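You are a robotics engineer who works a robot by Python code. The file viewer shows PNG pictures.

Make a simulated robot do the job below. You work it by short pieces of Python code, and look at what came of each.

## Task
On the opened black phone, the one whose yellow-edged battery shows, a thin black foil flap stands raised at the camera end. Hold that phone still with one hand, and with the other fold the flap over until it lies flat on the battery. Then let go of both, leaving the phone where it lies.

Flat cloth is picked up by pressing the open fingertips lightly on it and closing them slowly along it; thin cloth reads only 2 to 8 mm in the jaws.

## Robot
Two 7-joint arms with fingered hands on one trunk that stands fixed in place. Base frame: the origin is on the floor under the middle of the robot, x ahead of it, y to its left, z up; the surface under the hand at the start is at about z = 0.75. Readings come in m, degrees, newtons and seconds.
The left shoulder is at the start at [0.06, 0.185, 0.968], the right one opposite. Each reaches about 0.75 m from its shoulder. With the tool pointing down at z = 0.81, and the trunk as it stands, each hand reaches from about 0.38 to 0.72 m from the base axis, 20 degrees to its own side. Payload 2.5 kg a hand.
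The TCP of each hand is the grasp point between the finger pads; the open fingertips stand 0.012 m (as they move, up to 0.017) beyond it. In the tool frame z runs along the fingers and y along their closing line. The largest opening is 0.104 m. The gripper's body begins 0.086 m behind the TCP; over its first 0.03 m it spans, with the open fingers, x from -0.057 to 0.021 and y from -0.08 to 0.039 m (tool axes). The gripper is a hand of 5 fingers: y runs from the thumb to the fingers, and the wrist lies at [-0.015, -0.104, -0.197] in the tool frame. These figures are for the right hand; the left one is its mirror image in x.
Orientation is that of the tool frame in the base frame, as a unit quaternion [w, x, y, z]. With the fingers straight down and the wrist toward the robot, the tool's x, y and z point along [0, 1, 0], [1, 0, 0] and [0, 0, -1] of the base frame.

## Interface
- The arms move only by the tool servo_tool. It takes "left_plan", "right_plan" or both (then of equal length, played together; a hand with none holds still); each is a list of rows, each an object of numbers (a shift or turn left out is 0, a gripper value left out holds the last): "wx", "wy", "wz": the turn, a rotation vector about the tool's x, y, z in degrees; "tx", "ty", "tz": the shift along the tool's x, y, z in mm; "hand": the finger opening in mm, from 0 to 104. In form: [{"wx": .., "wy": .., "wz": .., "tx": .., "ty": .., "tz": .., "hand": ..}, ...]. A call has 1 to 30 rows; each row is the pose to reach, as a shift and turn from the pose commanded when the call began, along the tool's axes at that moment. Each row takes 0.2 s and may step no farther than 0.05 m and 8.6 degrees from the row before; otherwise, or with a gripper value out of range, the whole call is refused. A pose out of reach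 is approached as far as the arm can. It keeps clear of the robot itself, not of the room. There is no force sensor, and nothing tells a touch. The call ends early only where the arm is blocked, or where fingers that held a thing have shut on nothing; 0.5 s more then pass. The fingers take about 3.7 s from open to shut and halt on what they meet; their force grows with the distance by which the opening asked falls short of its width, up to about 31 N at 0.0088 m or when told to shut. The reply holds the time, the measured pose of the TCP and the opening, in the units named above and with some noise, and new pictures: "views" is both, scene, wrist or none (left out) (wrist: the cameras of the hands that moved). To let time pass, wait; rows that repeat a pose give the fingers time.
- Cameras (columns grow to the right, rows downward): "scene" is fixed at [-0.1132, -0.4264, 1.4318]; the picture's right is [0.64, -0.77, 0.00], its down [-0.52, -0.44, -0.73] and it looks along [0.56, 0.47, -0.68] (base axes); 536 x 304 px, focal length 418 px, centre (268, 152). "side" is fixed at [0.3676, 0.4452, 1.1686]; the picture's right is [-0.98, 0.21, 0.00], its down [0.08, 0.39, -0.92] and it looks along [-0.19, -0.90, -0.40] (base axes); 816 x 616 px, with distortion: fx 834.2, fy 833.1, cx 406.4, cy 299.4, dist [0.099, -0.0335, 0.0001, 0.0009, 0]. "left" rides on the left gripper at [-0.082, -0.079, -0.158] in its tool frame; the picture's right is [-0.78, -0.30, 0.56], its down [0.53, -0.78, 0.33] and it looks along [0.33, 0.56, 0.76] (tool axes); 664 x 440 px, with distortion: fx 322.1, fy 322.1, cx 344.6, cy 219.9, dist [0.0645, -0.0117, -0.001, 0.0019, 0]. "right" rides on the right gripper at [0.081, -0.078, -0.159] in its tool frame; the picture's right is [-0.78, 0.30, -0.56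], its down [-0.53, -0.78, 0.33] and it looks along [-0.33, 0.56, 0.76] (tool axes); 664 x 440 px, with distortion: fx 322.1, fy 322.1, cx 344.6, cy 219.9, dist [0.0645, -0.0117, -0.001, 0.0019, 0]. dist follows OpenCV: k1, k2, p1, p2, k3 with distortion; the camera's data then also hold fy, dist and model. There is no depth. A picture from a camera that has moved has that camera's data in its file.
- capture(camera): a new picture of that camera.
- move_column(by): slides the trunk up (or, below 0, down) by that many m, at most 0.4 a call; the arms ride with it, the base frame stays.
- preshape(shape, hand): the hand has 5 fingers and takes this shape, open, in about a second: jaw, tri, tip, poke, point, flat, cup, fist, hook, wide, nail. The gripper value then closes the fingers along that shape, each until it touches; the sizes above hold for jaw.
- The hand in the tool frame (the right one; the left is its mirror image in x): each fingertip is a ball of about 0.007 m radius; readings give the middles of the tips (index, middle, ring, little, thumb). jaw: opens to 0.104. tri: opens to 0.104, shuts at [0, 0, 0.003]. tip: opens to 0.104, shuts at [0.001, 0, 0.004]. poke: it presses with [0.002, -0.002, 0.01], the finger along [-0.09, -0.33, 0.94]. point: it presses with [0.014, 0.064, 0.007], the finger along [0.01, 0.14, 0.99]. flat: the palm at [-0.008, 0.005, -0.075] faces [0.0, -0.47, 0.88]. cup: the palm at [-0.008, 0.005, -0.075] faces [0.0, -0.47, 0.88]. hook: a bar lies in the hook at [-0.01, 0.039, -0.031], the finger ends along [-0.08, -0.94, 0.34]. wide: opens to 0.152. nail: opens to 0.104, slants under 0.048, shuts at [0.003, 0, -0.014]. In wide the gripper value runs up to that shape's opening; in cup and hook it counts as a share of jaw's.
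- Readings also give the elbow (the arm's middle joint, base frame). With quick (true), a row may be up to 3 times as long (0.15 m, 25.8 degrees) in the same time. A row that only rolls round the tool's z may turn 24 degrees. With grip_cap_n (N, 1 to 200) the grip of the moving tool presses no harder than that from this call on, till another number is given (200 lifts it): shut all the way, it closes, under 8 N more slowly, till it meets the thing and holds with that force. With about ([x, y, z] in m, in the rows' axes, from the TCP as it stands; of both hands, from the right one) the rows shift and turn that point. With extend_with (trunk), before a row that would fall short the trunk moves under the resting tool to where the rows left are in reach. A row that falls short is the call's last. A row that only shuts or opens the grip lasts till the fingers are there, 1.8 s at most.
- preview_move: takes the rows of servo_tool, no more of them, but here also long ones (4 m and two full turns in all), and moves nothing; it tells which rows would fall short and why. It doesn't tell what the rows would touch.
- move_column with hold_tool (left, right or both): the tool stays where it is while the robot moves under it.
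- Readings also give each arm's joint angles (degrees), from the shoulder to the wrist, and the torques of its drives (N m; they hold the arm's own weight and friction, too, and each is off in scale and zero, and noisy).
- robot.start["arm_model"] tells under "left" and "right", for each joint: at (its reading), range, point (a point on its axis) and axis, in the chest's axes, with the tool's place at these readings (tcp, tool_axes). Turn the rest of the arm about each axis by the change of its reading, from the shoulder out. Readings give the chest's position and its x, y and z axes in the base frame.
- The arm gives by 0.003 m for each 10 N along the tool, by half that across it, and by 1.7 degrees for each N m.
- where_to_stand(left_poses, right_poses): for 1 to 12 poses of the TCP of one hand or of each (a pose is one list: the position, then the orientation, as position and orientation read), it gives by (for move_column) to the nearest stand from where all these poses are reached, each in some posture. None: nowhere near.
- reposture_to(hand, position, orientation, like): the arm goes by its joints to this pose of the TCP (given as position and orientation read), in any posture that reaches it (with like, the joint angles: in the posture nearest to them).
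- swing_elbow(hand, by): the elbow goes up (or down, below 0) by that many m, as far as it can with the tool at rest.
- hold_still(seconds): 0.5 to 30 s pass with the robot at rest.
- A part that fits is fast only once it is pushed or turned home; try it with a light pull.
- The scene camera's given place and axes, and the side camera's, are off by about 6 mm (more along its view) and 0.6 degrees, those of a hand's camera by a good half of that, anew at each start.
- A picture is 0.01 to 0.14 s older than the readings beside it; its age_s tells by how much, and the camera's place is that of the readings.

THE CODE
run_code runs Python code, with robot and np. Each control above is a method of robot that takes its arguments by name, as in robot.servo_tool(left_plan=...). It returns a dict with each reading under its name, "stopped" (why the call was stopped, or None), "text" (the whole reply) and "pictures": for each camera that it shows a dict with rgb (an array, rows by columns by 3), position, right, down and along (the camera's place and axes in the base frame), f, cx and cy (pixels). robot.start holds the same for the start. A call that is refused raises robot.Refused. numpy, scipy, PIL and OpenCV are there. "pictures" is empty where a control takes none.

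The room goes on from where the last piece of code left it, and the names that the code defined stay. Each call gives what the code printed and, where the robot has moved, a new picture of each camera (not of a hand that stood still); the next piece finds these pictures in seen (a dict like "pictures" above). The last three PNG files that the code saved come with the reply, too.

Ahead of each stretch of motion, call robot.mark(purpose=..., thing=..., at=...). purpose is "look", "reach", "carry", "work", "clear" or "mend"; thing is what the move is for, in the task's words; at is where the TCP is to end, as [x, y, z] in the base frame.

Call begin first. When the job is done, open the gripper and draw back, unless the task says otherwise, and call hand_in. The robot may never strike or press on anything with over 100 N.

Request:
begin()

```text
The code runs in /workdir/runs/start0.
clock: 0.0
left_position: [0.3817, -0.0335, 0.9591]
left_orientation: [-0.001, 0.707, 0.708, 0.0]
left_finger_gap: 0.1036
left_shape: jaw
left_fingertips: [[-0.0061, 0.0575, 0.002], [0.0117, 0.0594, 0.004], [0.0281, 0.0597, 0.0002], [0.0431, 0.057, -0.0183], [0.0005, -0.0588, 0.002]]
left_joint angles: [141.9, 14.7, -101.0, 105.7, -78.0, 79.4, -91.3]
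left_joint torques: [7.22, 1.47, 3.44, -3.28, -0.73, -0.07, 0.0]
left_elbow: [0.2259, 0.2362, 1.1777]
right_position: [0.3665, -0.3769, 0.9762]
right_orientation: [-0.001, 0.707, 0.707, 0.0]
right_finger_gap: 0.1037
right_shape: jaw
right_fingertips: [[0.0055, 0.058, 0.0031], [-0.0109, 0.0593, 0.0041], [-0.028, 0.0593, -0.0005], [-0.0431, 0.0569, -0.0195], [-0.0003, -0.0591, 0.0021]]
right_joint angles: [22.3, 103.0, 14.2, 104.6, 101.9, -85.9, 17.4]
right_joint torques: [2.75, 8.26, 4.32, -0.36, -0.22, 0.82, -0.01]
right_elbow: [0.0514, -0.4477, 1.0374]
trunk travel left (down, up): [-0.523, 0.327]
chest position: [0.0023, -0.003, 0.9676]
chest axes: [[1.0, -0.0002, -0.0025], [0.0002, 1.0, 0.002], [0.0025, -0.002, 1.0]]
at 0 s; pictures: scene, right, left, side
```

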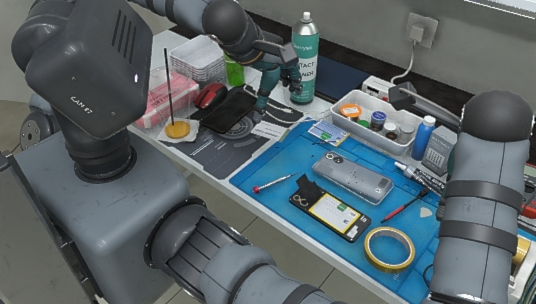

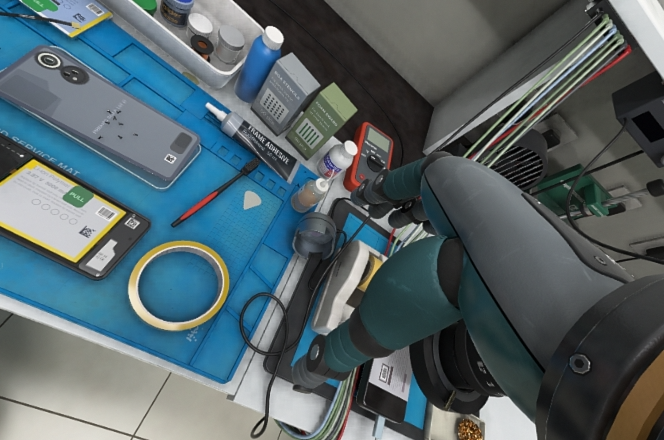

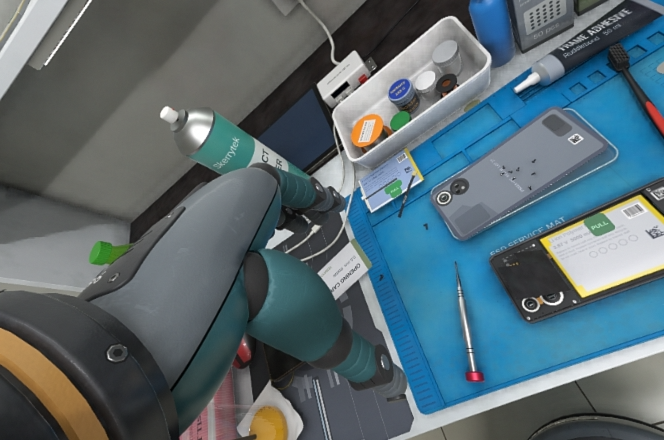

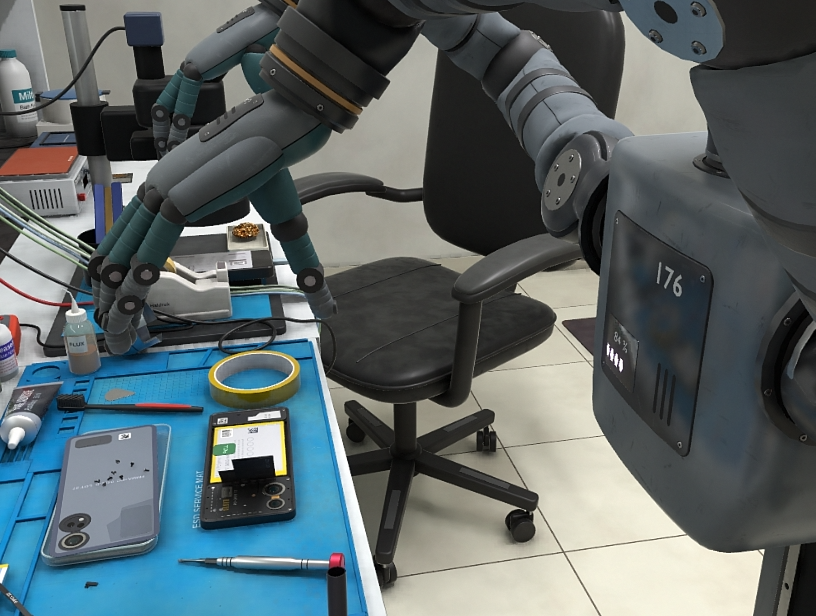

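```python
import numpy as np, cv2
from PIL import Image
P=robot.start['pictures']
for k,v in P.items():
    print(k,{a:(b if a!='rgb' else b.shape) for a,b in v.items()})
print(robot.start.keys())
print(robot.start['arm_model'])
def crop(p,box,s,name):
    im=Image.fromarray(p['rgb']).crop(box); im=im.resize((im.width*s,im.height*s),Image.BICUBIC); im.save(name)
crop(P['side'],(170,380,330,550),6,'a.png')
crop(P['left'],(470,160,664,340),5,'b.png')
crop(P['scene'],(270,160,390,250),8,'c.png')
```

```text
scene {'position': array([-0.1132, -0.4264,  1.4318]), 'right': array([ 0.6408, -0.7677,  0.    ]), 'down': array([-0.5235, -0.4369, -0.7315]), 'along': array([ 0.5616,  0.4687, -0.6819]), 'f': 417.6, 'cx': 268.0, 'cy': 152.0, 'age_s': 0.055, 'rgb': (304, 536, 3)}
right {'position': array([ 0.2883, -0.2943,  1.134 ]), 'right': array([ 0.2962, -0.7769,  0.5556]), 'down': array([-0.7776, -0.534 , -0.3322]), 'along': array([ 0.5547, -0.3337, -0.7622]), 'f': 322.1, 'cx': 344.6, 'cy': 219.9, 'fy': 322.1, 'dist': array([ 0.0645, -0.0117, -0.001 ,  0.0019,  0.    ]), 'model': 'radial', 'age_s': 0.021, 'rgb': (440, 664, 3)}
left {'position': array([ 0.3026, -0.1167,  1.1164]), 'right': array([-0.2935, -0.7776, -0.5561]), 'down': array([-0.7788,  0.5319, -0.3327]), 'along': array([ 0.5545,  0.3354, -0.7617]), 'f': 322.1, 'cx': 344.6, 'cy': 219.9, 'fy': 322.1, 'dist': array([ 0.0645, -0.0117, -0.001 ,  0.0019,  0.    ]), 'model': 'radial', 'age_s': 0.036, 'rgb': (440, 664, 3)}
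side {'position': array([0.3676, 0.4452, 1.1686]), 'right': array([-0.9787,  0.2055,  0.    ]), 'down': array([ 0.0826,  0.3933, -0.9157]), 'along': array([-0.1882, -0.8961, -0.4019]), 'f': 834.2, 'cx': 406.4, 'cy': 299.4, 'fy': 833.1, 'dist': array([ 0.099 , -0.0335,  0.0001,  0.0009,  0.    ]), 'model': 'radial', 'age_s': 0.087, 'rgb': (616, 816, 3)}
dict_keys(['stopped', 'text', 'clock', 'left_position', 'left_orientation', 'left_finger_gap', 'left_shape', 'left_fingertips', 'left_joint angles', 'left_joint torques', 'left_elbow', 'right_position', 'right_orientation', 'right_finger_gap', 'right_shape', 'right_fingertips', 'right_joint angles', 'right_joint torques', 'right_elbow', 'trunk travel left (down, up)', 'chest position', 'chest axes', 'pictures', 'arm_model'])
{'left': {'at': [141.92, 14.72, -101.01, 105.7, -77.97, 79.38, -91.33], 'range': [[-66.0, 170.0], [-23.0, 147.0], [-147.0, 147.0], [2.0, 144.0], [-164.0, 164.0], [-115.0, 115.0], [-172.0, 172.0]], 'point': [[0.0575, 0.1267, -0.0001], [0.0575, 0.1869, -0.0003], [0.1057, 0.2076, 0.0615], [0.2242, 0.237, 0.2072], [0.248, 0.1565, 0.2118], [0.2709, -0.0139, 0.1896], [0.3042, -0.0141, 0.1458]], 'axis': [[0.0, -1.0, 0.002], [-0.7887, 0.0012, 0.6148], [-0.5946, -0.2556, -0.7623], [0.7443, 0.1835, -0.6421], [-0.1318, 0.983, 0.1281], [0.7955, 0.0277, 0.6053], [-0.6056, 0.0025, 0.7958]], 'slides': [False, False, False, False, False, False, False], 'tcp': [0.3763, -0.0296, -0.0071], 'tool_axes': [[-0.0021, 1.0, -0.0048], [1.0, 0.0021, 0.0047], [0.0047, -0.0048, -1.0]]}, 'right': {'at': [22.3, 103.03, 14.17, 104.56, 101.91, -85.94, 17.39], 'range': [[-66.0, 170.0], [-23.0, 147.0], [-147.0, 147.0], [2.0, 144.0], [-164.0, 164.0], [-115.0, 115.0], [-172.0, 172.0]], 'point': [[0.0575, -0.1229, 0.0004], [0.0575, -0.1831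, 0.0005], [0.0506, -0.2619, 0.0175], [0.0504, -0.4449, 0.0691], [0.1181, -0.439, 0.1184], [0.257, -0.3871, 0.2084], [0.2903, -0.3873, 0.1646]], 'axis': [[0.0, -1.0, 0.002], [-0.9242, -0.0008, -0.3818], [-0.0861, -0.9738, 0.2103], [-0.5869, 0.2202, 0.7791], [0.8009, 0.2993, 0.5187], [0.2376, -0.9539, 0.1836], [0.605, -0.0025, -0.7962]], 'slides': [False, False, False, False, False, False, False], 'tcp': [0.3622, -0.3727, 0.0115], 'tool_axes': [[0.0003, 1.0, -0.0029], [1.0, -0.0003, 0.004], [0.004, -0.0029, -1.0]]}}
at 0 s; pictures: a.png, b.png, c.png
```

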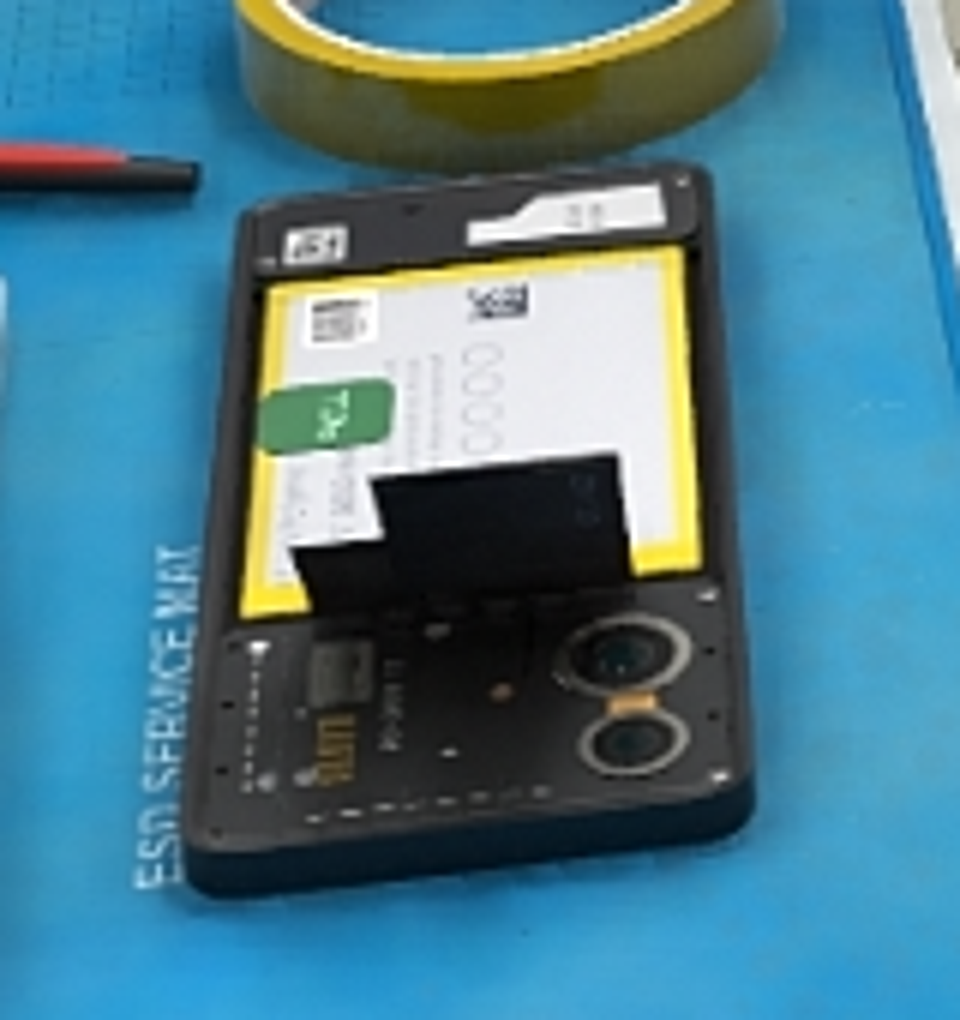

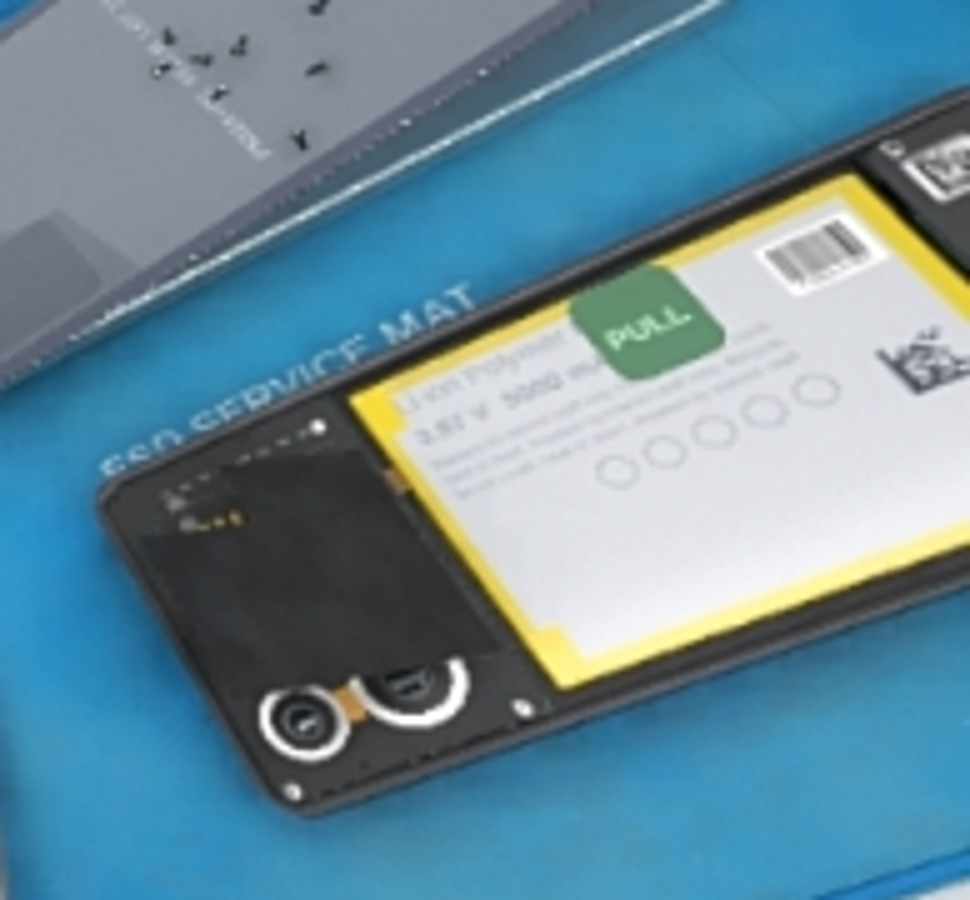

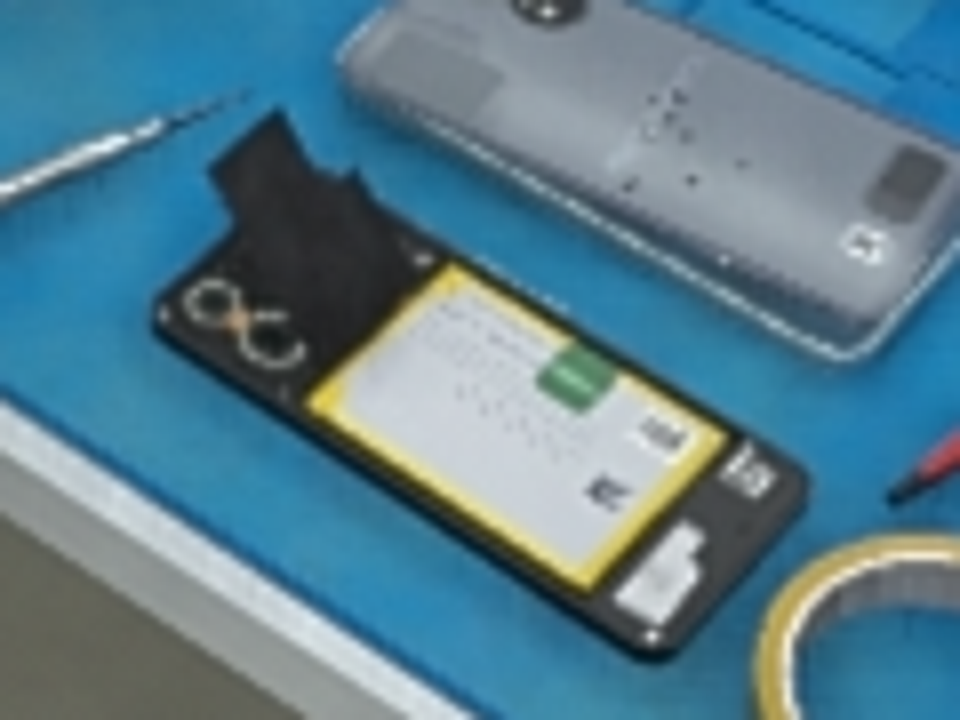

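```python
crop(P['right'],(0,120,170,290),6,'a.png')
def cropg(p,box,s,name,g=0.5):
    im=Image.fromarray(p['rgb']).crop(box); im=im.resize((im.width*s,im.height*s),Image.BICUBIC)
    a=(np.asarray(im)/255.)**g*255
    Image.fromarray(a.astype(np.uint8)).save(name)
cropg(P['left'],(480,220,600,330),9,'b.png')
cropg(P['side'],(195,440,305,535),9,'c.png',0.45)
```

```text
at 0 s; pictures: a.png, b.png, c.png
```

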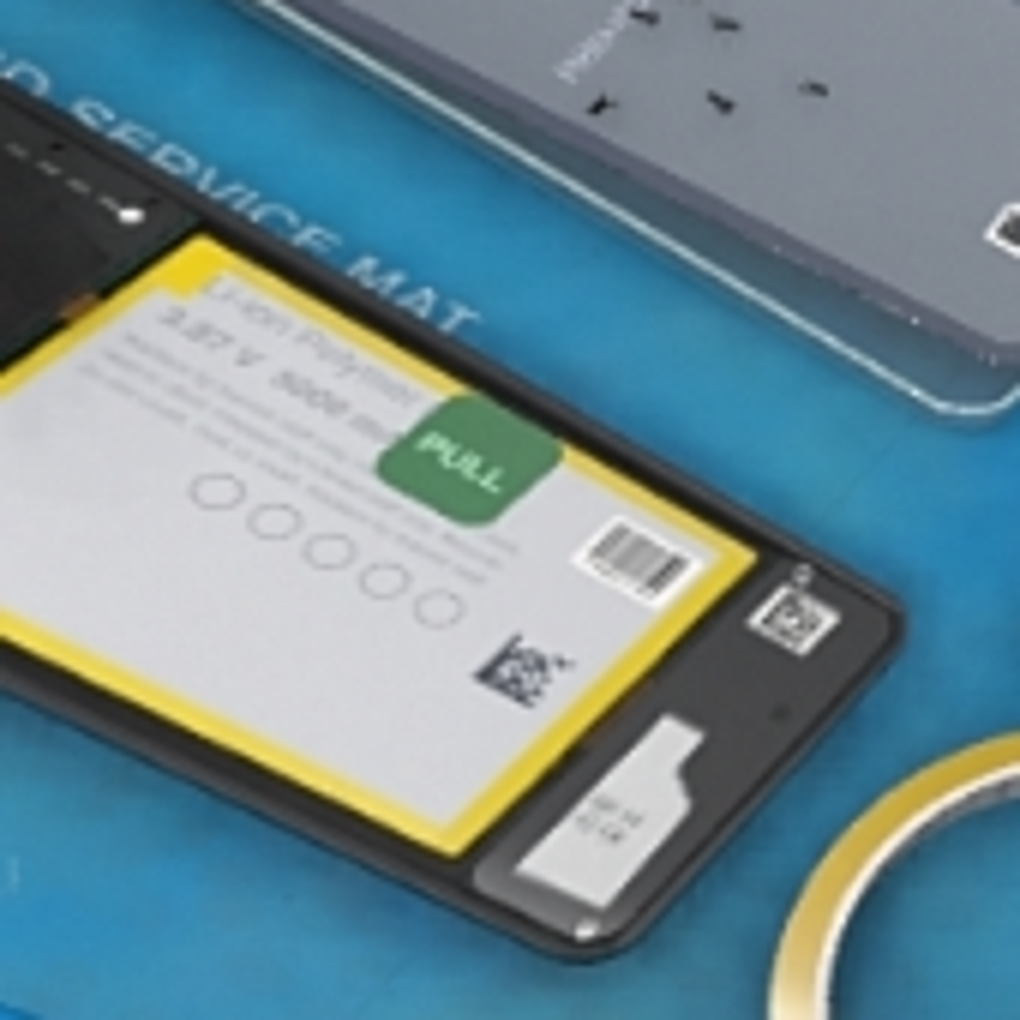

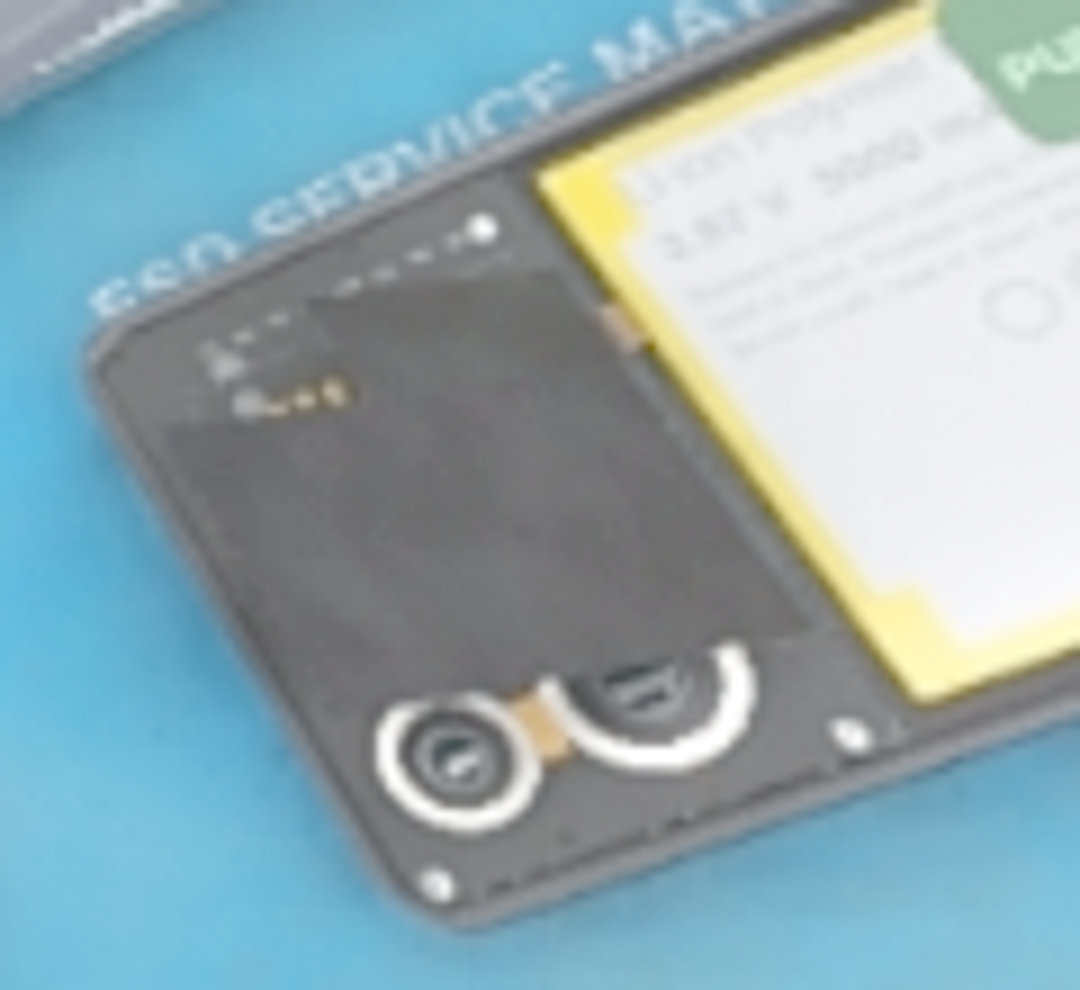

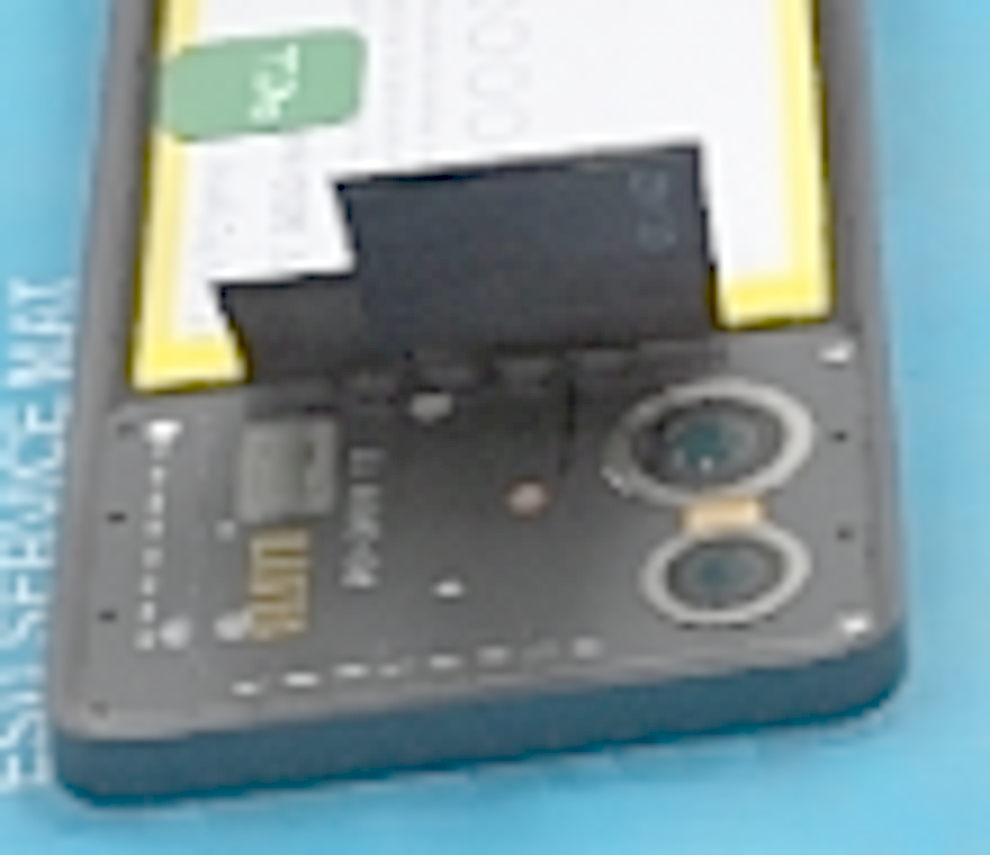

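```python
from scipy.spatial.transform import Rotation as Rot
from scipy.optimize import least_squares
def camR(p): return np.array([p['right'],p['down'],p['along']])
def proj(p,X,d=None):
    X=np.atleast_2d(X); R=camR(p); c=np.array(p['position'])
    Y=(X-c)@R.T
    if d is not None:
        Y=Rot.from_rotvec(d[3:]).apply(Y-d[:3])
    x=Y[:,0]/Y[:,2]; y=Y[:,1]/Y[:,2]
    if 'dist' in p:
        k1,k2,p1,p2,k3=p['dist']; r2=x*x+y*y; f=1+k1*r2+k2*r2**2+k3*r2**3
        x,y=x*f+2*p1*x*y+p2*(r2+2*x*x), y*f+p1*(r2+2*y*y)+2*p2*x*y
    return np.c_[p['f']*x+p['cx'],p.get('fy',p['f'])*y+p['cy']]
obs={
'A':dict(side=(195+133/9,440+390/9),left=(480+537/9,220+178/9),right=(203/6,120+233/6),scene=(270+450/8,160+260/8)),
'B':dict(side=(195+832/9,440+316/9),left=(480+922/9,220+706/9),scene=(270+305/8,160+405/8)),
'C':dict(side=(170+266/6,380+287/6),left=(470+850/5,160+173/5),right=(760/6,120+555/6),scene=(270+728/8,160+435/8)),
'D':dict(side=(170+683/6,380+247/6),right=(455/6,120+860/6),scene=(270+590/8,160+594/8)),
's1':dict(side=(195+160/9,440+432/9),left=(480+483/9,220+228/9),right=(130/6,120+215/6),scene=(270+424/8,160+259/8)),
's2':dict(side=(195+838/9,440+352/9),left=(480+851/9,220+735/9)),
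's3':dict(side=(195+855/9,440+624/9),left=(480+437/9,220+885/9),scene=(270+165/8,160+320/8)),
's4':dict(side=(170+683/6,380+181/6),right=(585/6,120+931/6),scene=(270+652/8,160+637/8)),
'qr':dict(side=(170+316/6,380+245/6),right=(794/6,120+620/6),scene=(270+748/8,160+470/8)),
'dm':dict(side=(170+499/6,380+302/6),right=(524/6,120+671/6),scene=(270+606/8,160+495/8)),
'pull':dict(side=(170+326/6,380+416/6),right=(468/6,120+460/6),scene=(270+577/8,160+378/8),left=(470+647/5,160+322/5)),
'lens':dict(side=(195+724/9,440+574/9),left=(480+459/9,220+760/9),scene=(270+212/8,160+302/8)),
'f_top_far':dict(side=(195+332/9,440+180/9),left=(480+160/9,220+428/9),scene=(270+279/8,160+105/8)),
'f_top_near':dict(side=(195+700/9,440+143/9),scene=(270+206/8,160+170/8)),
'f_step':dict(side=(195+213/9,440+285/9),left=(480+308/9,220+300/9),scene=(270+356/8,160+166/8)),
'h_far':dict(side=(195+252/9,440+405/9),left=(480+555/9,220+270/9)),
'h_near':dict(side=(195+727/9,440+350/9),left=(480+812/9,220+636/9)),
'sd_tip':dict(side=(179,561.5),left=(455.5,262),scene=(270+250/8,160+95/8)),
}
def tri(o,PP=P,D=None):
    r=least_squares(lambda X:np.concatenate([(proj(PP[c],X,None if D is None else D[c])[0]-np.array(uv)) for c,uv in o.items()]),[0.38,-0.2,0.76])
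    return r.x,r.fun
for k,o in obs.items():
    X,f=tri(o); print(k,X.round(4),f.round(1))
cams=['scene','side','left','right']; keys=list(obs)
def res(v):
    D={c:v[6*i:6*i+6] for i,c in enumerate(cams)}; X=v[24:].reshape(-1,3); r=[]
    for k,x in zip(keys,X):
        for c,uv in obs[k].items(): r+=list((proj(P[c],x,D[c])[0]-uv)/0.5)
    for c in cams:
        s=1 if c in('scene','side') else 0.55
        r+=list(D[c][:3]/(np.array([.0035,.0035,.006])*s))+list(D[c][3:]/(np.radians(.4)*s))
    return np.array(r)
v0=np.r_[np.zeros(24),np.concatenate([tri(obs[k])[0] for k in keys])]
r=least_squares(res,v0,x_scale=0.001)
D={c:r.x[6*i:6*i+6] for i,c in enumerate(cams)}; X=dict(zip(keys,r.x[24:].reshape(-1,3)))
cov=np.linalg.inv(r.jac.T@r.jac); sd=np.sqrt(np.diag(cov))[24:].reshape(-1,3)
print(r.cost)
for c in cams: print(c,(D[c][:3]*1000).round(1),np.degrees(D[c][3:]).round(2))
for k,s in zip(keys,sd): print(k,X[k].round(4),(s*1000).round(1))
Image.fromarray(P['scene']['rgb']).resize((1608,912),Image.BICUBIC).save('a.png')
Image.fromarray(P['left']['rgb']).resize((1660,1100),Image.BICUBIC).save('b.png')
Image.fromarray(P['right']['rgb']).resize((1660,1100),Image.BICUBIC).save('c.png')
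```

```text
A [ 0.4126 -0.1463  0.7565] [-6.3 -2.3 -1.4 -1.4 -4.2  5.7 -0.9  4.9]
B [ 0.348  -0.1424  0.7565] [-3.5 -1.5 -0.4  2.3 -2.1  4.3]
C [ 0.4087 -0.2302  0.7569] [-5.  -2.2 -1.  -1.7 -3.5  4.7 -2.2  4.2]
D [ 0.3486 -0.2276  0.7566] [-7.3 -1.4 -2.7  4.1 -2.1  2.6]
s1 [ 0.4101 -0.139   0.7566] [-6.2 -2.1 -1.2 -1.2 -3.9  5.6 -1.1  4. ]
s2 [ 0.3475 -0.1364  0.7554] [-3.  -0.3  0.8  2.8]
s3 [ 0.3493 -0.0964  0.7565] [-3.6 -1.1  0.   2.8 -2.1  3.4]
s4 [ 0.3471 -0.2467  0.7569] [-6.9 -1.5 -2.7  3.7 -1.8  3. ]
qr [ 0.4025 -0.24    0.7575] [-6.3 -2.3 -3.3  3.6 -2.   4. ]
dm [ 0.3763 -0.2169  0.7575] [-7.  -1.7 -3.3  4.2 -1.1  3. ]
pull [ 0.4004 -0.1919  0.7577] [-5.6 -2.3 -3.3  5.2 -1.6  4.  -1.3 -1.2]
lens [ 0.3595 -0.1049  0.7574] [-3.  -1.4 -0.6  2.3 -1.8  4.5]
f_top_far [ 0.3892 -0.1011  0.8053] [-3.  -1.6 -0.3  2.3 -1.9  4.6]
f_top_near [ 0.3581 -0.0958  0.8073] [-1.6 -0.9 -3.9  3.2]
f_step [ 0.4004 -0.119   0.7842] [-2.7 -1.7 -0.5  1.9 -2.   4.9]
h_far [ 0.3992 -0.1416  0.7544] [-2.3 -0.5  0.9  2.6]
h_near [ 0.3571 -0.1393  0.7552] [-2.6 -0.3  0.7  2.5]
sd_tip [ 0.4308 -0.0636  0.7497] [-2.6 -1.4 -0.4  2.4 -2.2  4.8]
15.960305927070207
scene [-0.5  2.   5.5] [ 0.4  -0.   -0.54]
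side [-3.9  0.2 -1.4] [ 0.1   0.14 -0.37]
left [-2.1 -0.9 -1. ] [-0.03  0.16  0.18]
right [-0.3  2.6 -0.6] [0.09 0.08 0.3 ]
A [ 0.4147 -0.1457  0.754 ] [2.1 1.8 3.6]
B [ 0.3521 -0.143   0.7538] [1.9 1.7 3.6]
C [ 0.4112 -0.2305  0.7536] [2.2 1.8 3.8]
D [ 0.3488 -0.2283  0.7533] [2.  1.7 3.8]
s1 [ 0.4122 -0.1384  0.7541] [2.1 1.8 3.6]
s2 [ 0.352  -0.1364  0.7544] [1.9 1.8 3.6]
s3 [ 0.3536 -0.0966  0.7542] [1.9 1.8 3.5]
s4 [ 0.3473 -0.2477  0.7534] [2.  1.7 3.9]
qr [ 0.404  -0.2409  0.7539] [2.2 1.7 3.8]
dm [ 0.3772 -0.2174  0.7542] [2.1 1.7 3.8]
pull [ 0.4026 -0.1917  0.7548] [2.1 1.7 3.7]
lens [ 0.3639 -0.1051  0.7551] [2.  1.8 3.5]
f_top_far [ 0.3937 -0.101   0.8035] [2.  1.8 3.2]
f_top_near [ 0.3634 -0.1     0.8031] [1.9 1.9 3.2]
f_step [ 0.4051 -0.1191  0.7823] [2.1 1.8 3.3]
h_far [ 0.4044 -0.1414  0.7537] [2.1 1.8 3.6]
h_near [ 0.3617 -0.1392  0.7541] [2.  1.8 3.6]
sd_tip [ 0.4361 -0.0635  0.7482] [2.2 1.9 3.5]
at 0 s; pictures: a.png, b.png, c.png
```

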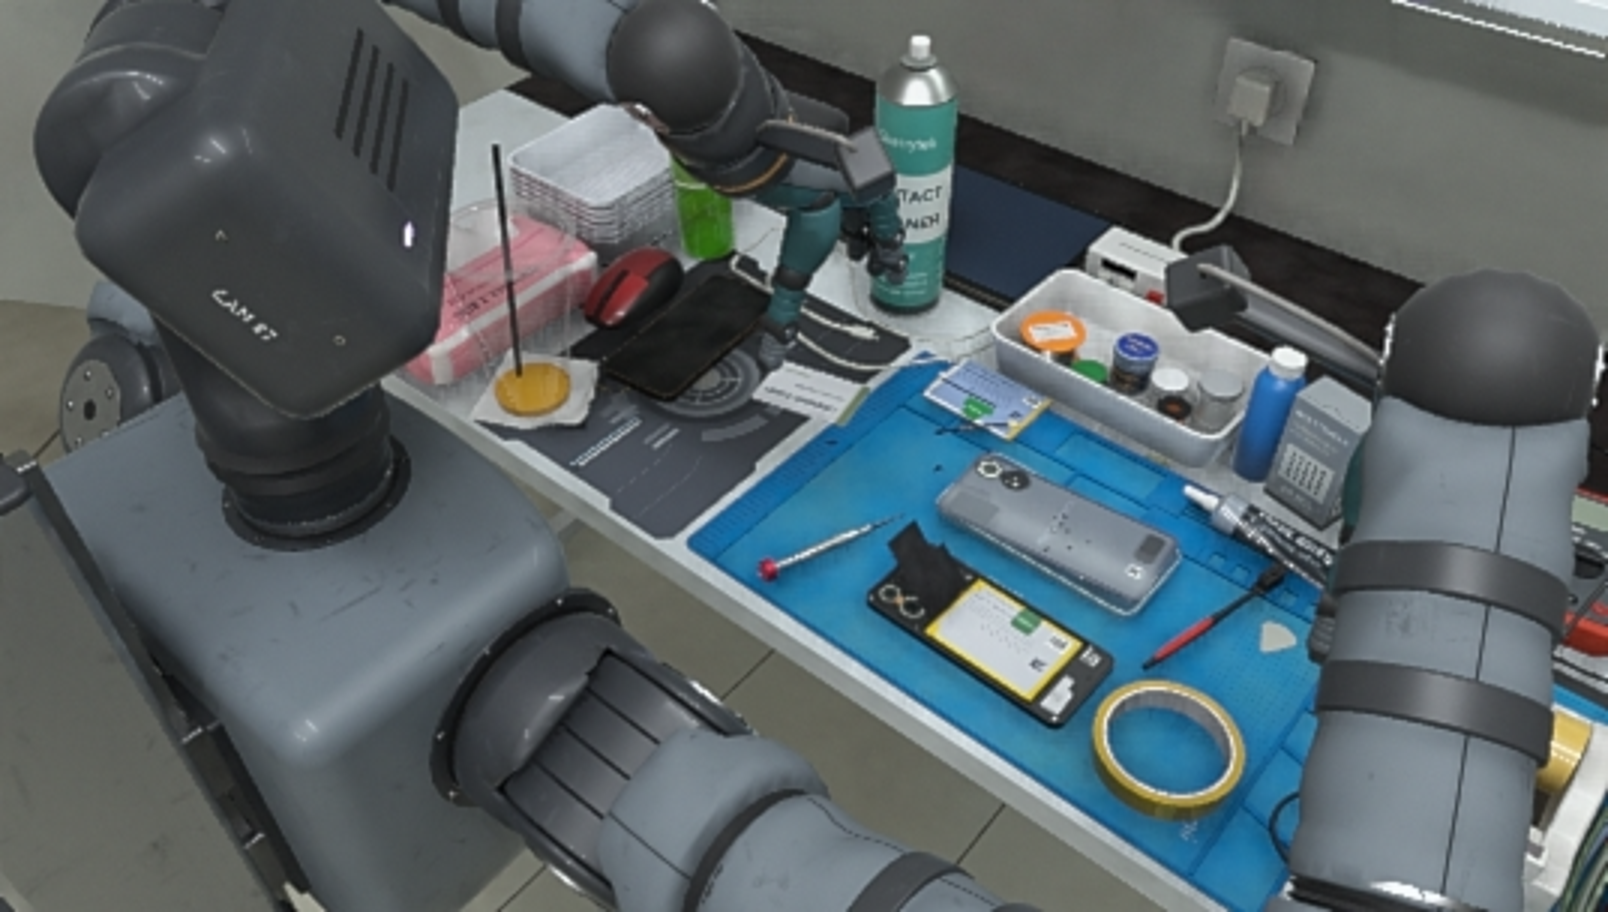

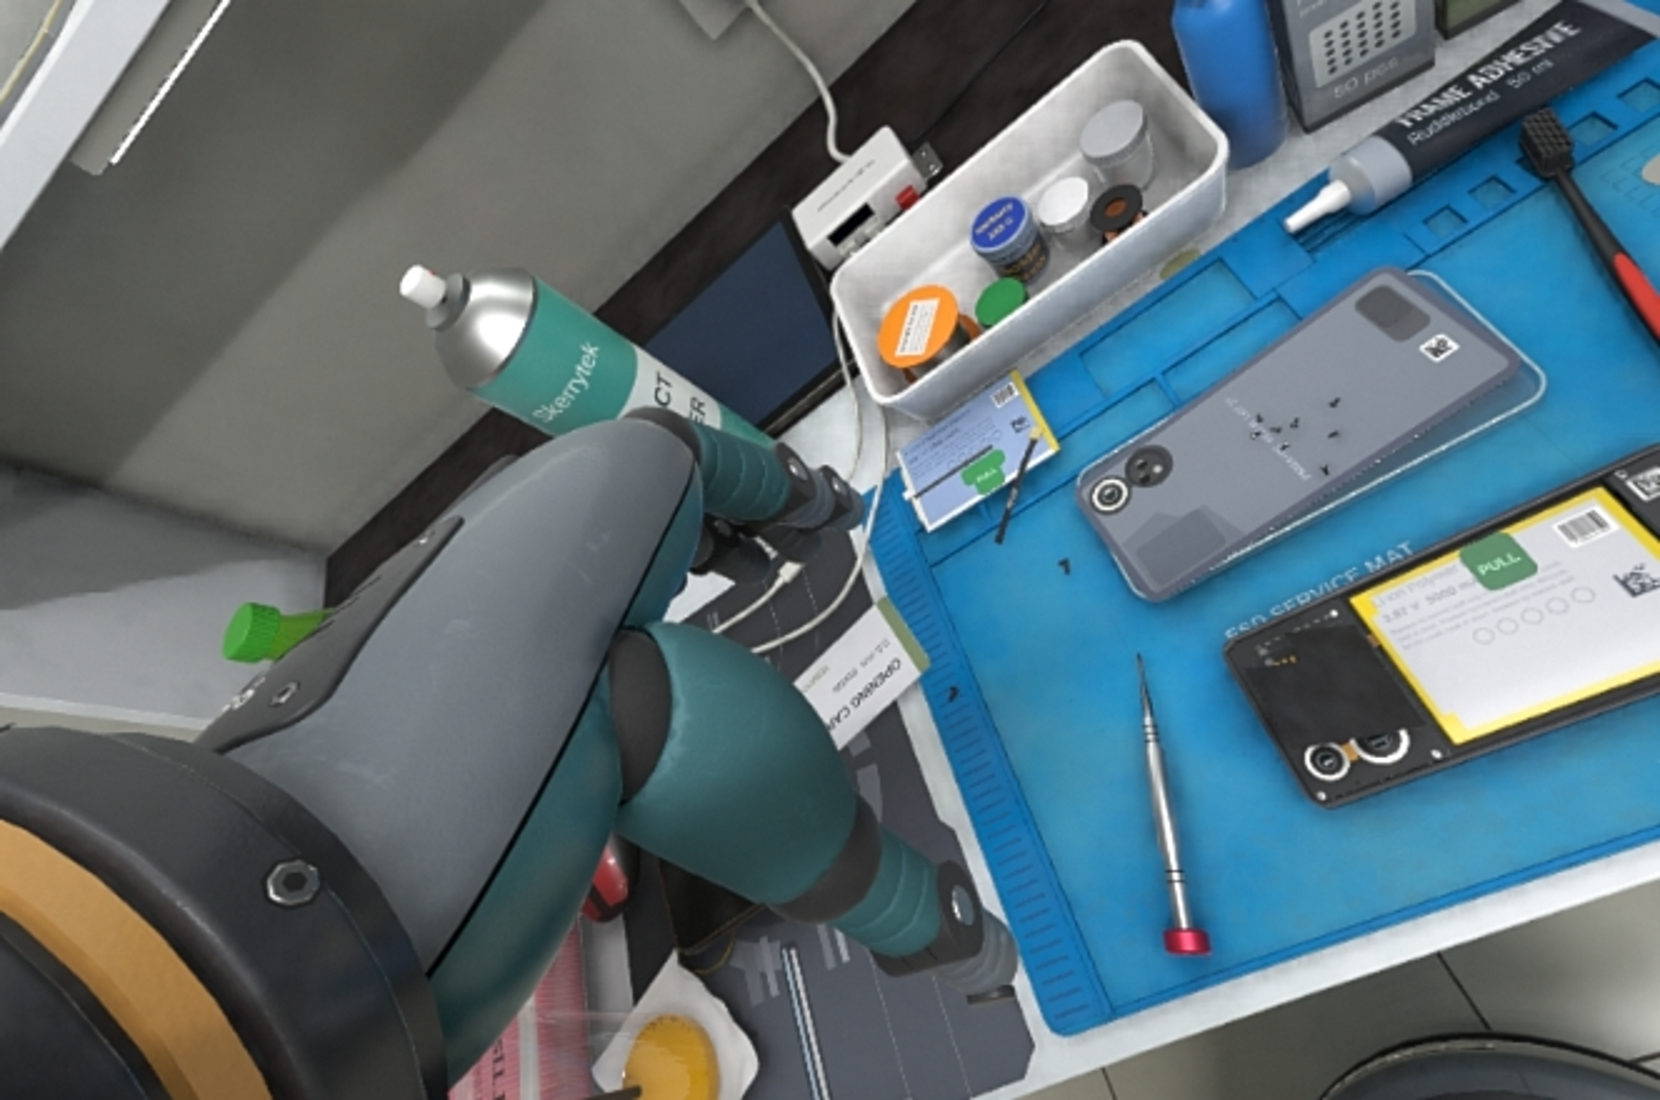

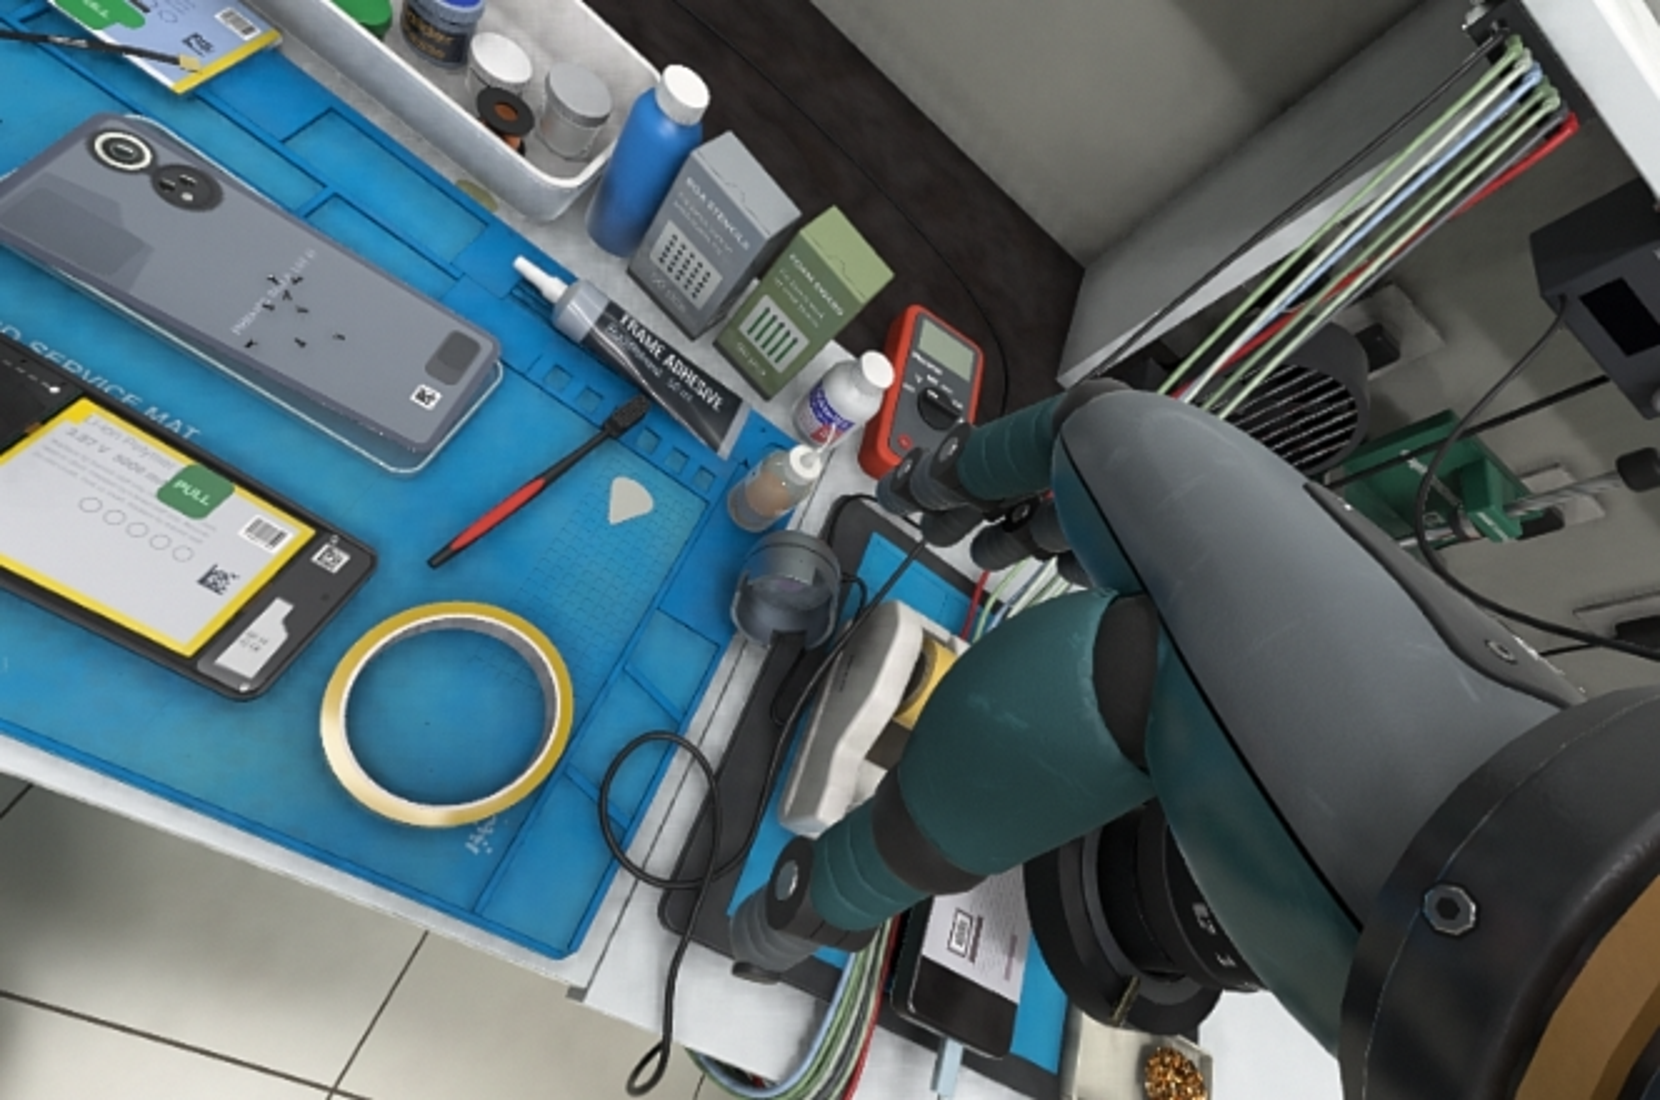

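```python
def s(u,v,k): return (u/k,v/k)
obs.update({
'cap':dict(right=s(686,88,2.5),scene=s(1289,357,3)),
'noz':dict(left=s(1288,228,2.5),right=s(518,262,2.5),scene=s(1186,490,3),side=(11,447)),
'gqr':dict(left=s(1439,348,2.5),right=s(425,397,2.5),scene=s(1134,572,3),side=(124.5,436.5)),
'glens':dict(left=s(1108,494,2.5),right=s(121,150,2.5),scene=s(991,467,3),side=(72.5,541)),
'brush':dict(right=s(434,563,2.5),scene=s(1146,665,3),side=(203,409)),
'bat2':dict(left=s(1059,449,2.5),right=s(180,95,2.5),scene=s(1011,439,3)),
'red':dict(left=s(1187,941,2.5),scene=s(768,570,3),side=(337,563)),
'pick':dict(right=s(630,498,2.5),scene=s(1277,636,3),side=(119,394)),
'jar':dict(left=s(1064,203,2.5),right=s(501,57,2.5),scene=s(1170,381,3)),
})
keys=list(obs)
v0=np.r_[np.zeros(24),np.concatenate([tri(obs[k])[0] for k in keys])]
r=least_squares(res,v0,x_scale=0.001,loss='soft_l1',f_scale=2)
D={c:r.x[6*i:6*i+6] for i,c in enumerate(cams)}; X=dict(zip(keys,r.x[24:].reshape(-1,3)))
cov=np.linalg.inv(r.jac.T@r.jac); sd=np.sqrt(np.diag(cov))[24:].reshape(-1,3)
print(r.cost)
for c in cams: print(c,(D[c][:3]*1000).round(1),np.degrees(D[c][3:]).round(2))
for k,s_ in zip(keys,sd): print(k,X[k].round(4),(s_*1000).round(1))
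print('rod top',tri(dict(side=(336,571),scene=s(496,146,3)),P,D))
print('can top',tri(dict(left=s(412,283,2.5),scene=s(920,40,3)),P,D))
def onz(p,uv,z,d=None):
    r=least_squares(lambda x:proj(p,[x[0],x[1],z],d)[0]-np.array(uv),[0.38,-0.2]); return np.r_[r.x,z]
for z in (0.76,0.765,0.77):
    print('tape centre',z,onz(P['right'],s(447,714,2.5),z,D['right']).round(4),onz(P['side'],(254.5,372),z,D['side']).round(4),onz(P['scene'],s(1169,742,3),z,D['scene']).round(4))
for uv in [(378,550),(245,700)]: print(onz(P['right'],s(*uv,2.5),0.755,D['right']))
crop(P['side'],(60,0,460,380),3,'a.png')
```

```text
26.644660151250857
scene [0.  2.3 7.8] [ 0.35  0.03 -0.38]
side [-3.1  1.7 -1. ] [-0.22  0.19 -0.3 ]
left [-2.7 -1.  -2.8] [-0.06  0.15  0.22]
right [-0.2  2.9 -0.2] [0.12 0.2  0.11]
A [ 0.414  -0.1461  0.7565] [2.3 1.9 3.7]
B [ 0.3514 -0.1434  0.7564] [2.1 1.9 3.7]
C [ 0.4103 -0.2305  0.7566] [2.3 2.  3.8]
D [ 0.3483 -0.2282  0.7566] [2.1 1.9 3.8]
s1 [ 0.4114 -0.1388  0.7566] [2.3 1.9 3.6]
s2 [ 0.3514 -0.1368  0.757 ] [2.1 1.9 3.7]
s3 [ 0.3529 -0.0971  0.7567] [2.1 2.  3.6]
s4 [ 0.3467 -0.2474  0.7568] [2.1 2.  3.9]
qr [ 0.4032 -0.2408  0.757 ] [2.3 2.  3.8]
dm [ 0.3765 -0.2174  0.7573] [2.2 1.9 3.8]
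pull [ 0.4018 -0.1919  0.7576] [2.3 1.9 3.7]
lens [ 0.3632 -0.1056  0.7576] [2.1 2.  3.6]
f_top_far [ 0.393  -0.1014  0.8056] [2.1 1.9 3.2]
f_top_near [ 0.3627 -0.1005  0.8052] [2.1 2.1 3.3]
f_step [ 0.4044 -0.1195  0.7845] [2.2 1.9 3.4]
h_far [ 0.4036 -0.1418  0.7562] [2.3 2.  3.7]
h_near [ 0.361  -0.1396  0.7567] [2.1 1.9 3.7]
sd_tip [ 0.4352 -0.064   0.7504] [2.4 2.1 3.6]
cap [ 0.6401 -0.2443  0.8655] [15.3  3.1 11.8]
noz [ 0.5755 -0.22    0.7682] [3.2 2.  3.8]
gqr [ 0.4868 -0.2277  0.7604] [2.7 2.  3.8]
glens [ 0.5092 -0.091   0.7612] [2.7 2.  3.6]
brush [ 0.4221 -0.2719  0.7542] [2.4 2.1 3.9]
bat2 [ 0.5531 -0.0813  0.7533] [3.4 2.2 4.3]
red [ 0.3251 -0.0267  0.7591] [2.  2.2 3.5]
pick [ 0.5038 -0.3274  0.7501] [2.9 2.4 4.1]
jar [ 0.6765 -0.1525  0.7739] [4.5 2.1 4.3]
rod top (array([0.35132327, 0.23941746, 0.98591461]), array([-0.08493147, -0.03468511, -0.51619964,  0.33145123]))
can top (array([0.66352634, 0.10425989, 0.99075343]), array([ 0.2669845 , -0.25465659, -0.71654097, -0.29048933]))
tape centre 0.76 [ 0.3676 -0.3108  0.76  ] [ 0.3709 -0.3242  0.76  ] [ 0.3746 -0.3126  0.76  ]
tape centre 0.765 [ 0.3665 -0.3106  0.765 ] [ 0.3709 -0.3147  0.765 ] [ 0.371  -0.3134  0.765 ]
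tape centre 0.77 [ 0.3654 -0.3104  0.77  ] [ 0.3709 -0.3053  0.77  ] [ 0.3673 -0.3143  0.77  ]
[ 0.4156879  -0.25191072  0.755     ]
[ 0.34333952 -0.25003748  0.755     ]
at 0 s; pictures: a.png
```

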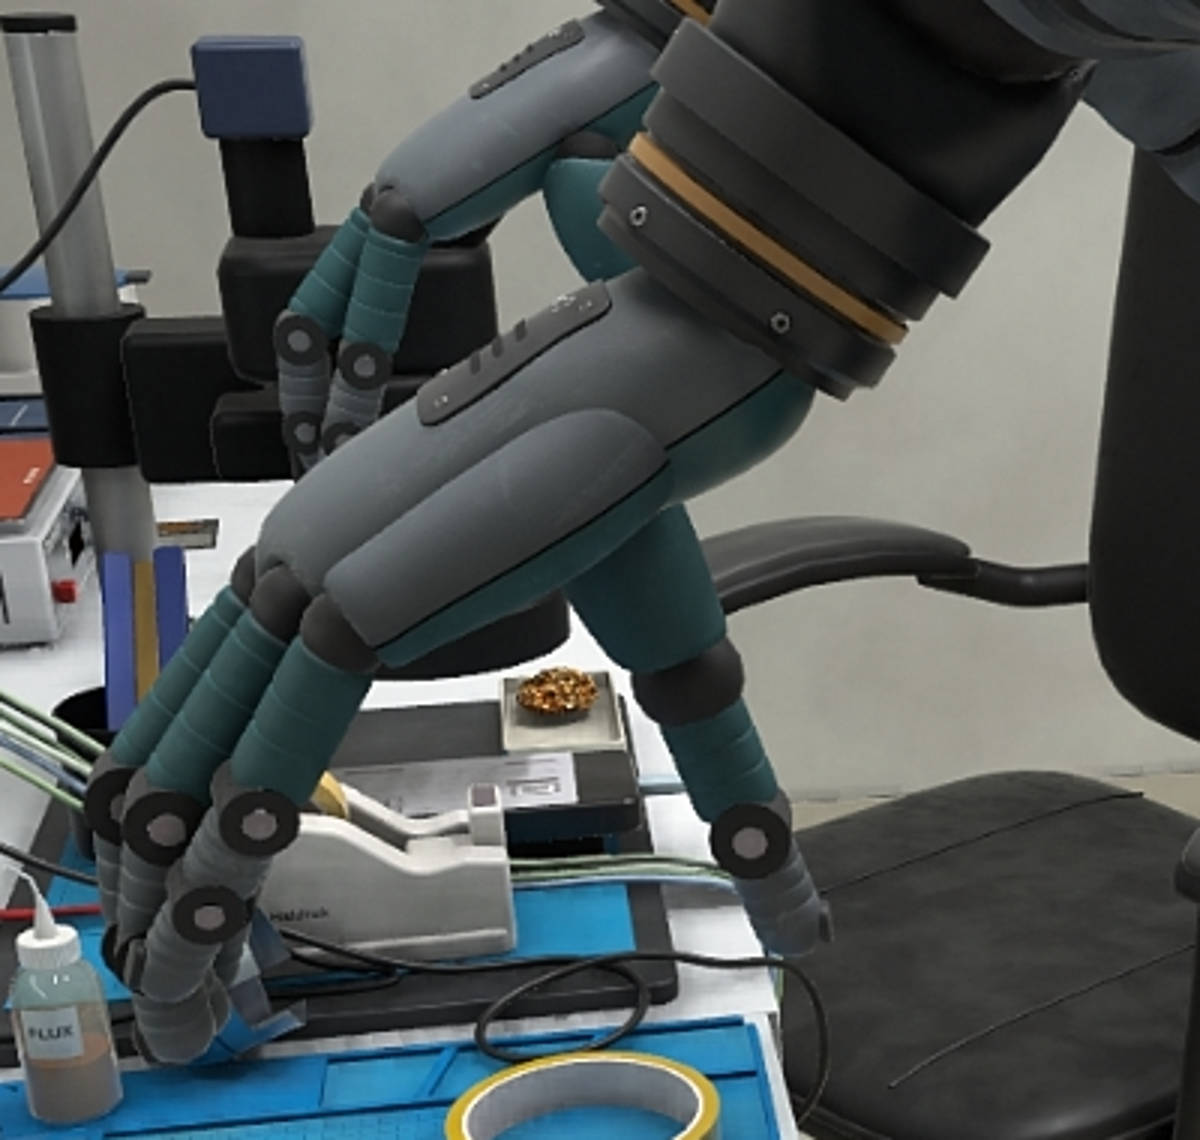

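```python
from scipy.spatial.transform import Slerp
R0=Rot.from_matrix(np.array([[0,1,0],[1,0,0],[0,0,-1.]]).T)
def q2R(q): return Rot.from_quat([q[1],q[2],q[3],q[0]])
def R2q(R): q=R.as_quat(); return [q[3],q[0],q[1],q[2]]
def ori(yaw,tilt=0): # tilt>0: fingers point forward
    return Rot.from_euler('z',yaw,degrees=True)*Rot.from_euler('y',-tilt,degrees=True)*R0
cmd={h:(np.array(robot.start[h+'_position']),q2R(robot.start[h+'_orientation'])) for h in('left','right')}
def rows(h,poses):
    p0,Rr=cmd[h]; out=[]
    for p,R in poses:
        t=Rr.inv().apply(p-p0)*1000; w=np.degrees((Rr.inv()*R).as_rotvec())
        out.append(dict(tx=float(t[0]),ty=float(t[1]),tz=float(t[2]),wx=float(w[0]),wy=float(w[1]),wz=float(w[2])))
    return out
tipL=np.array([-0.014,0.063,0.0]); tipR=np.array([0.0026,0.0003,0.0034])
RL=ori(-55,0); RR=ori(45,8)
def pose(ball,R,tip): return (np.array(ball)-R.apply(tip),R)
pr=robot.preview_move(right_plan=rows('right',[pose([0.378,-0.241,0.80],RR,tipR),pose([0.378,-0.241,0.762],RR,tipR),pose([0.378,-0.241,0.762],RR,tipR),pose([0.378,-0.241,0.762],RR,tipR)]),
 left_plan=rows('left',[pose([0.38,-0.075,0.80],RL,tipL),pose([0.379,-0.10,0.795],RL,tipL),pose([0.378,-0.14,0.808],RL,tipL),pose([0.376,-0.19,0.762],RL,tipL)]))
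print(pr['text']); print(pr.keys())
```

```text
every row is in reach
left fingertips at the last pose, as now bent (base frame): [[0.379, -0.181, 0.759], [0.393, -0.172, 0.758], [0.408, -0.163, 0.762], [0.418, -0.152, 0.781], [0.316, -0.082, 0.76]]
right fingertips at the last pose, as now bent (base frame): [[0.416, -0.197, 0.77], [0.429, -0.209, 0.77], [0.44, -0.221, 0.774], [0.448, -0.235, 0.792], [0.338, -0.284, 0.755]]
dict_keys(['stopped', 'text', 'every row is in reach', 'left fingertips at the last pose, as now bent (base frame)', 'right fingertips at the last pose, as now bent (base frame)', 'pictures'])
at 0 s; pictures: scene, side
```

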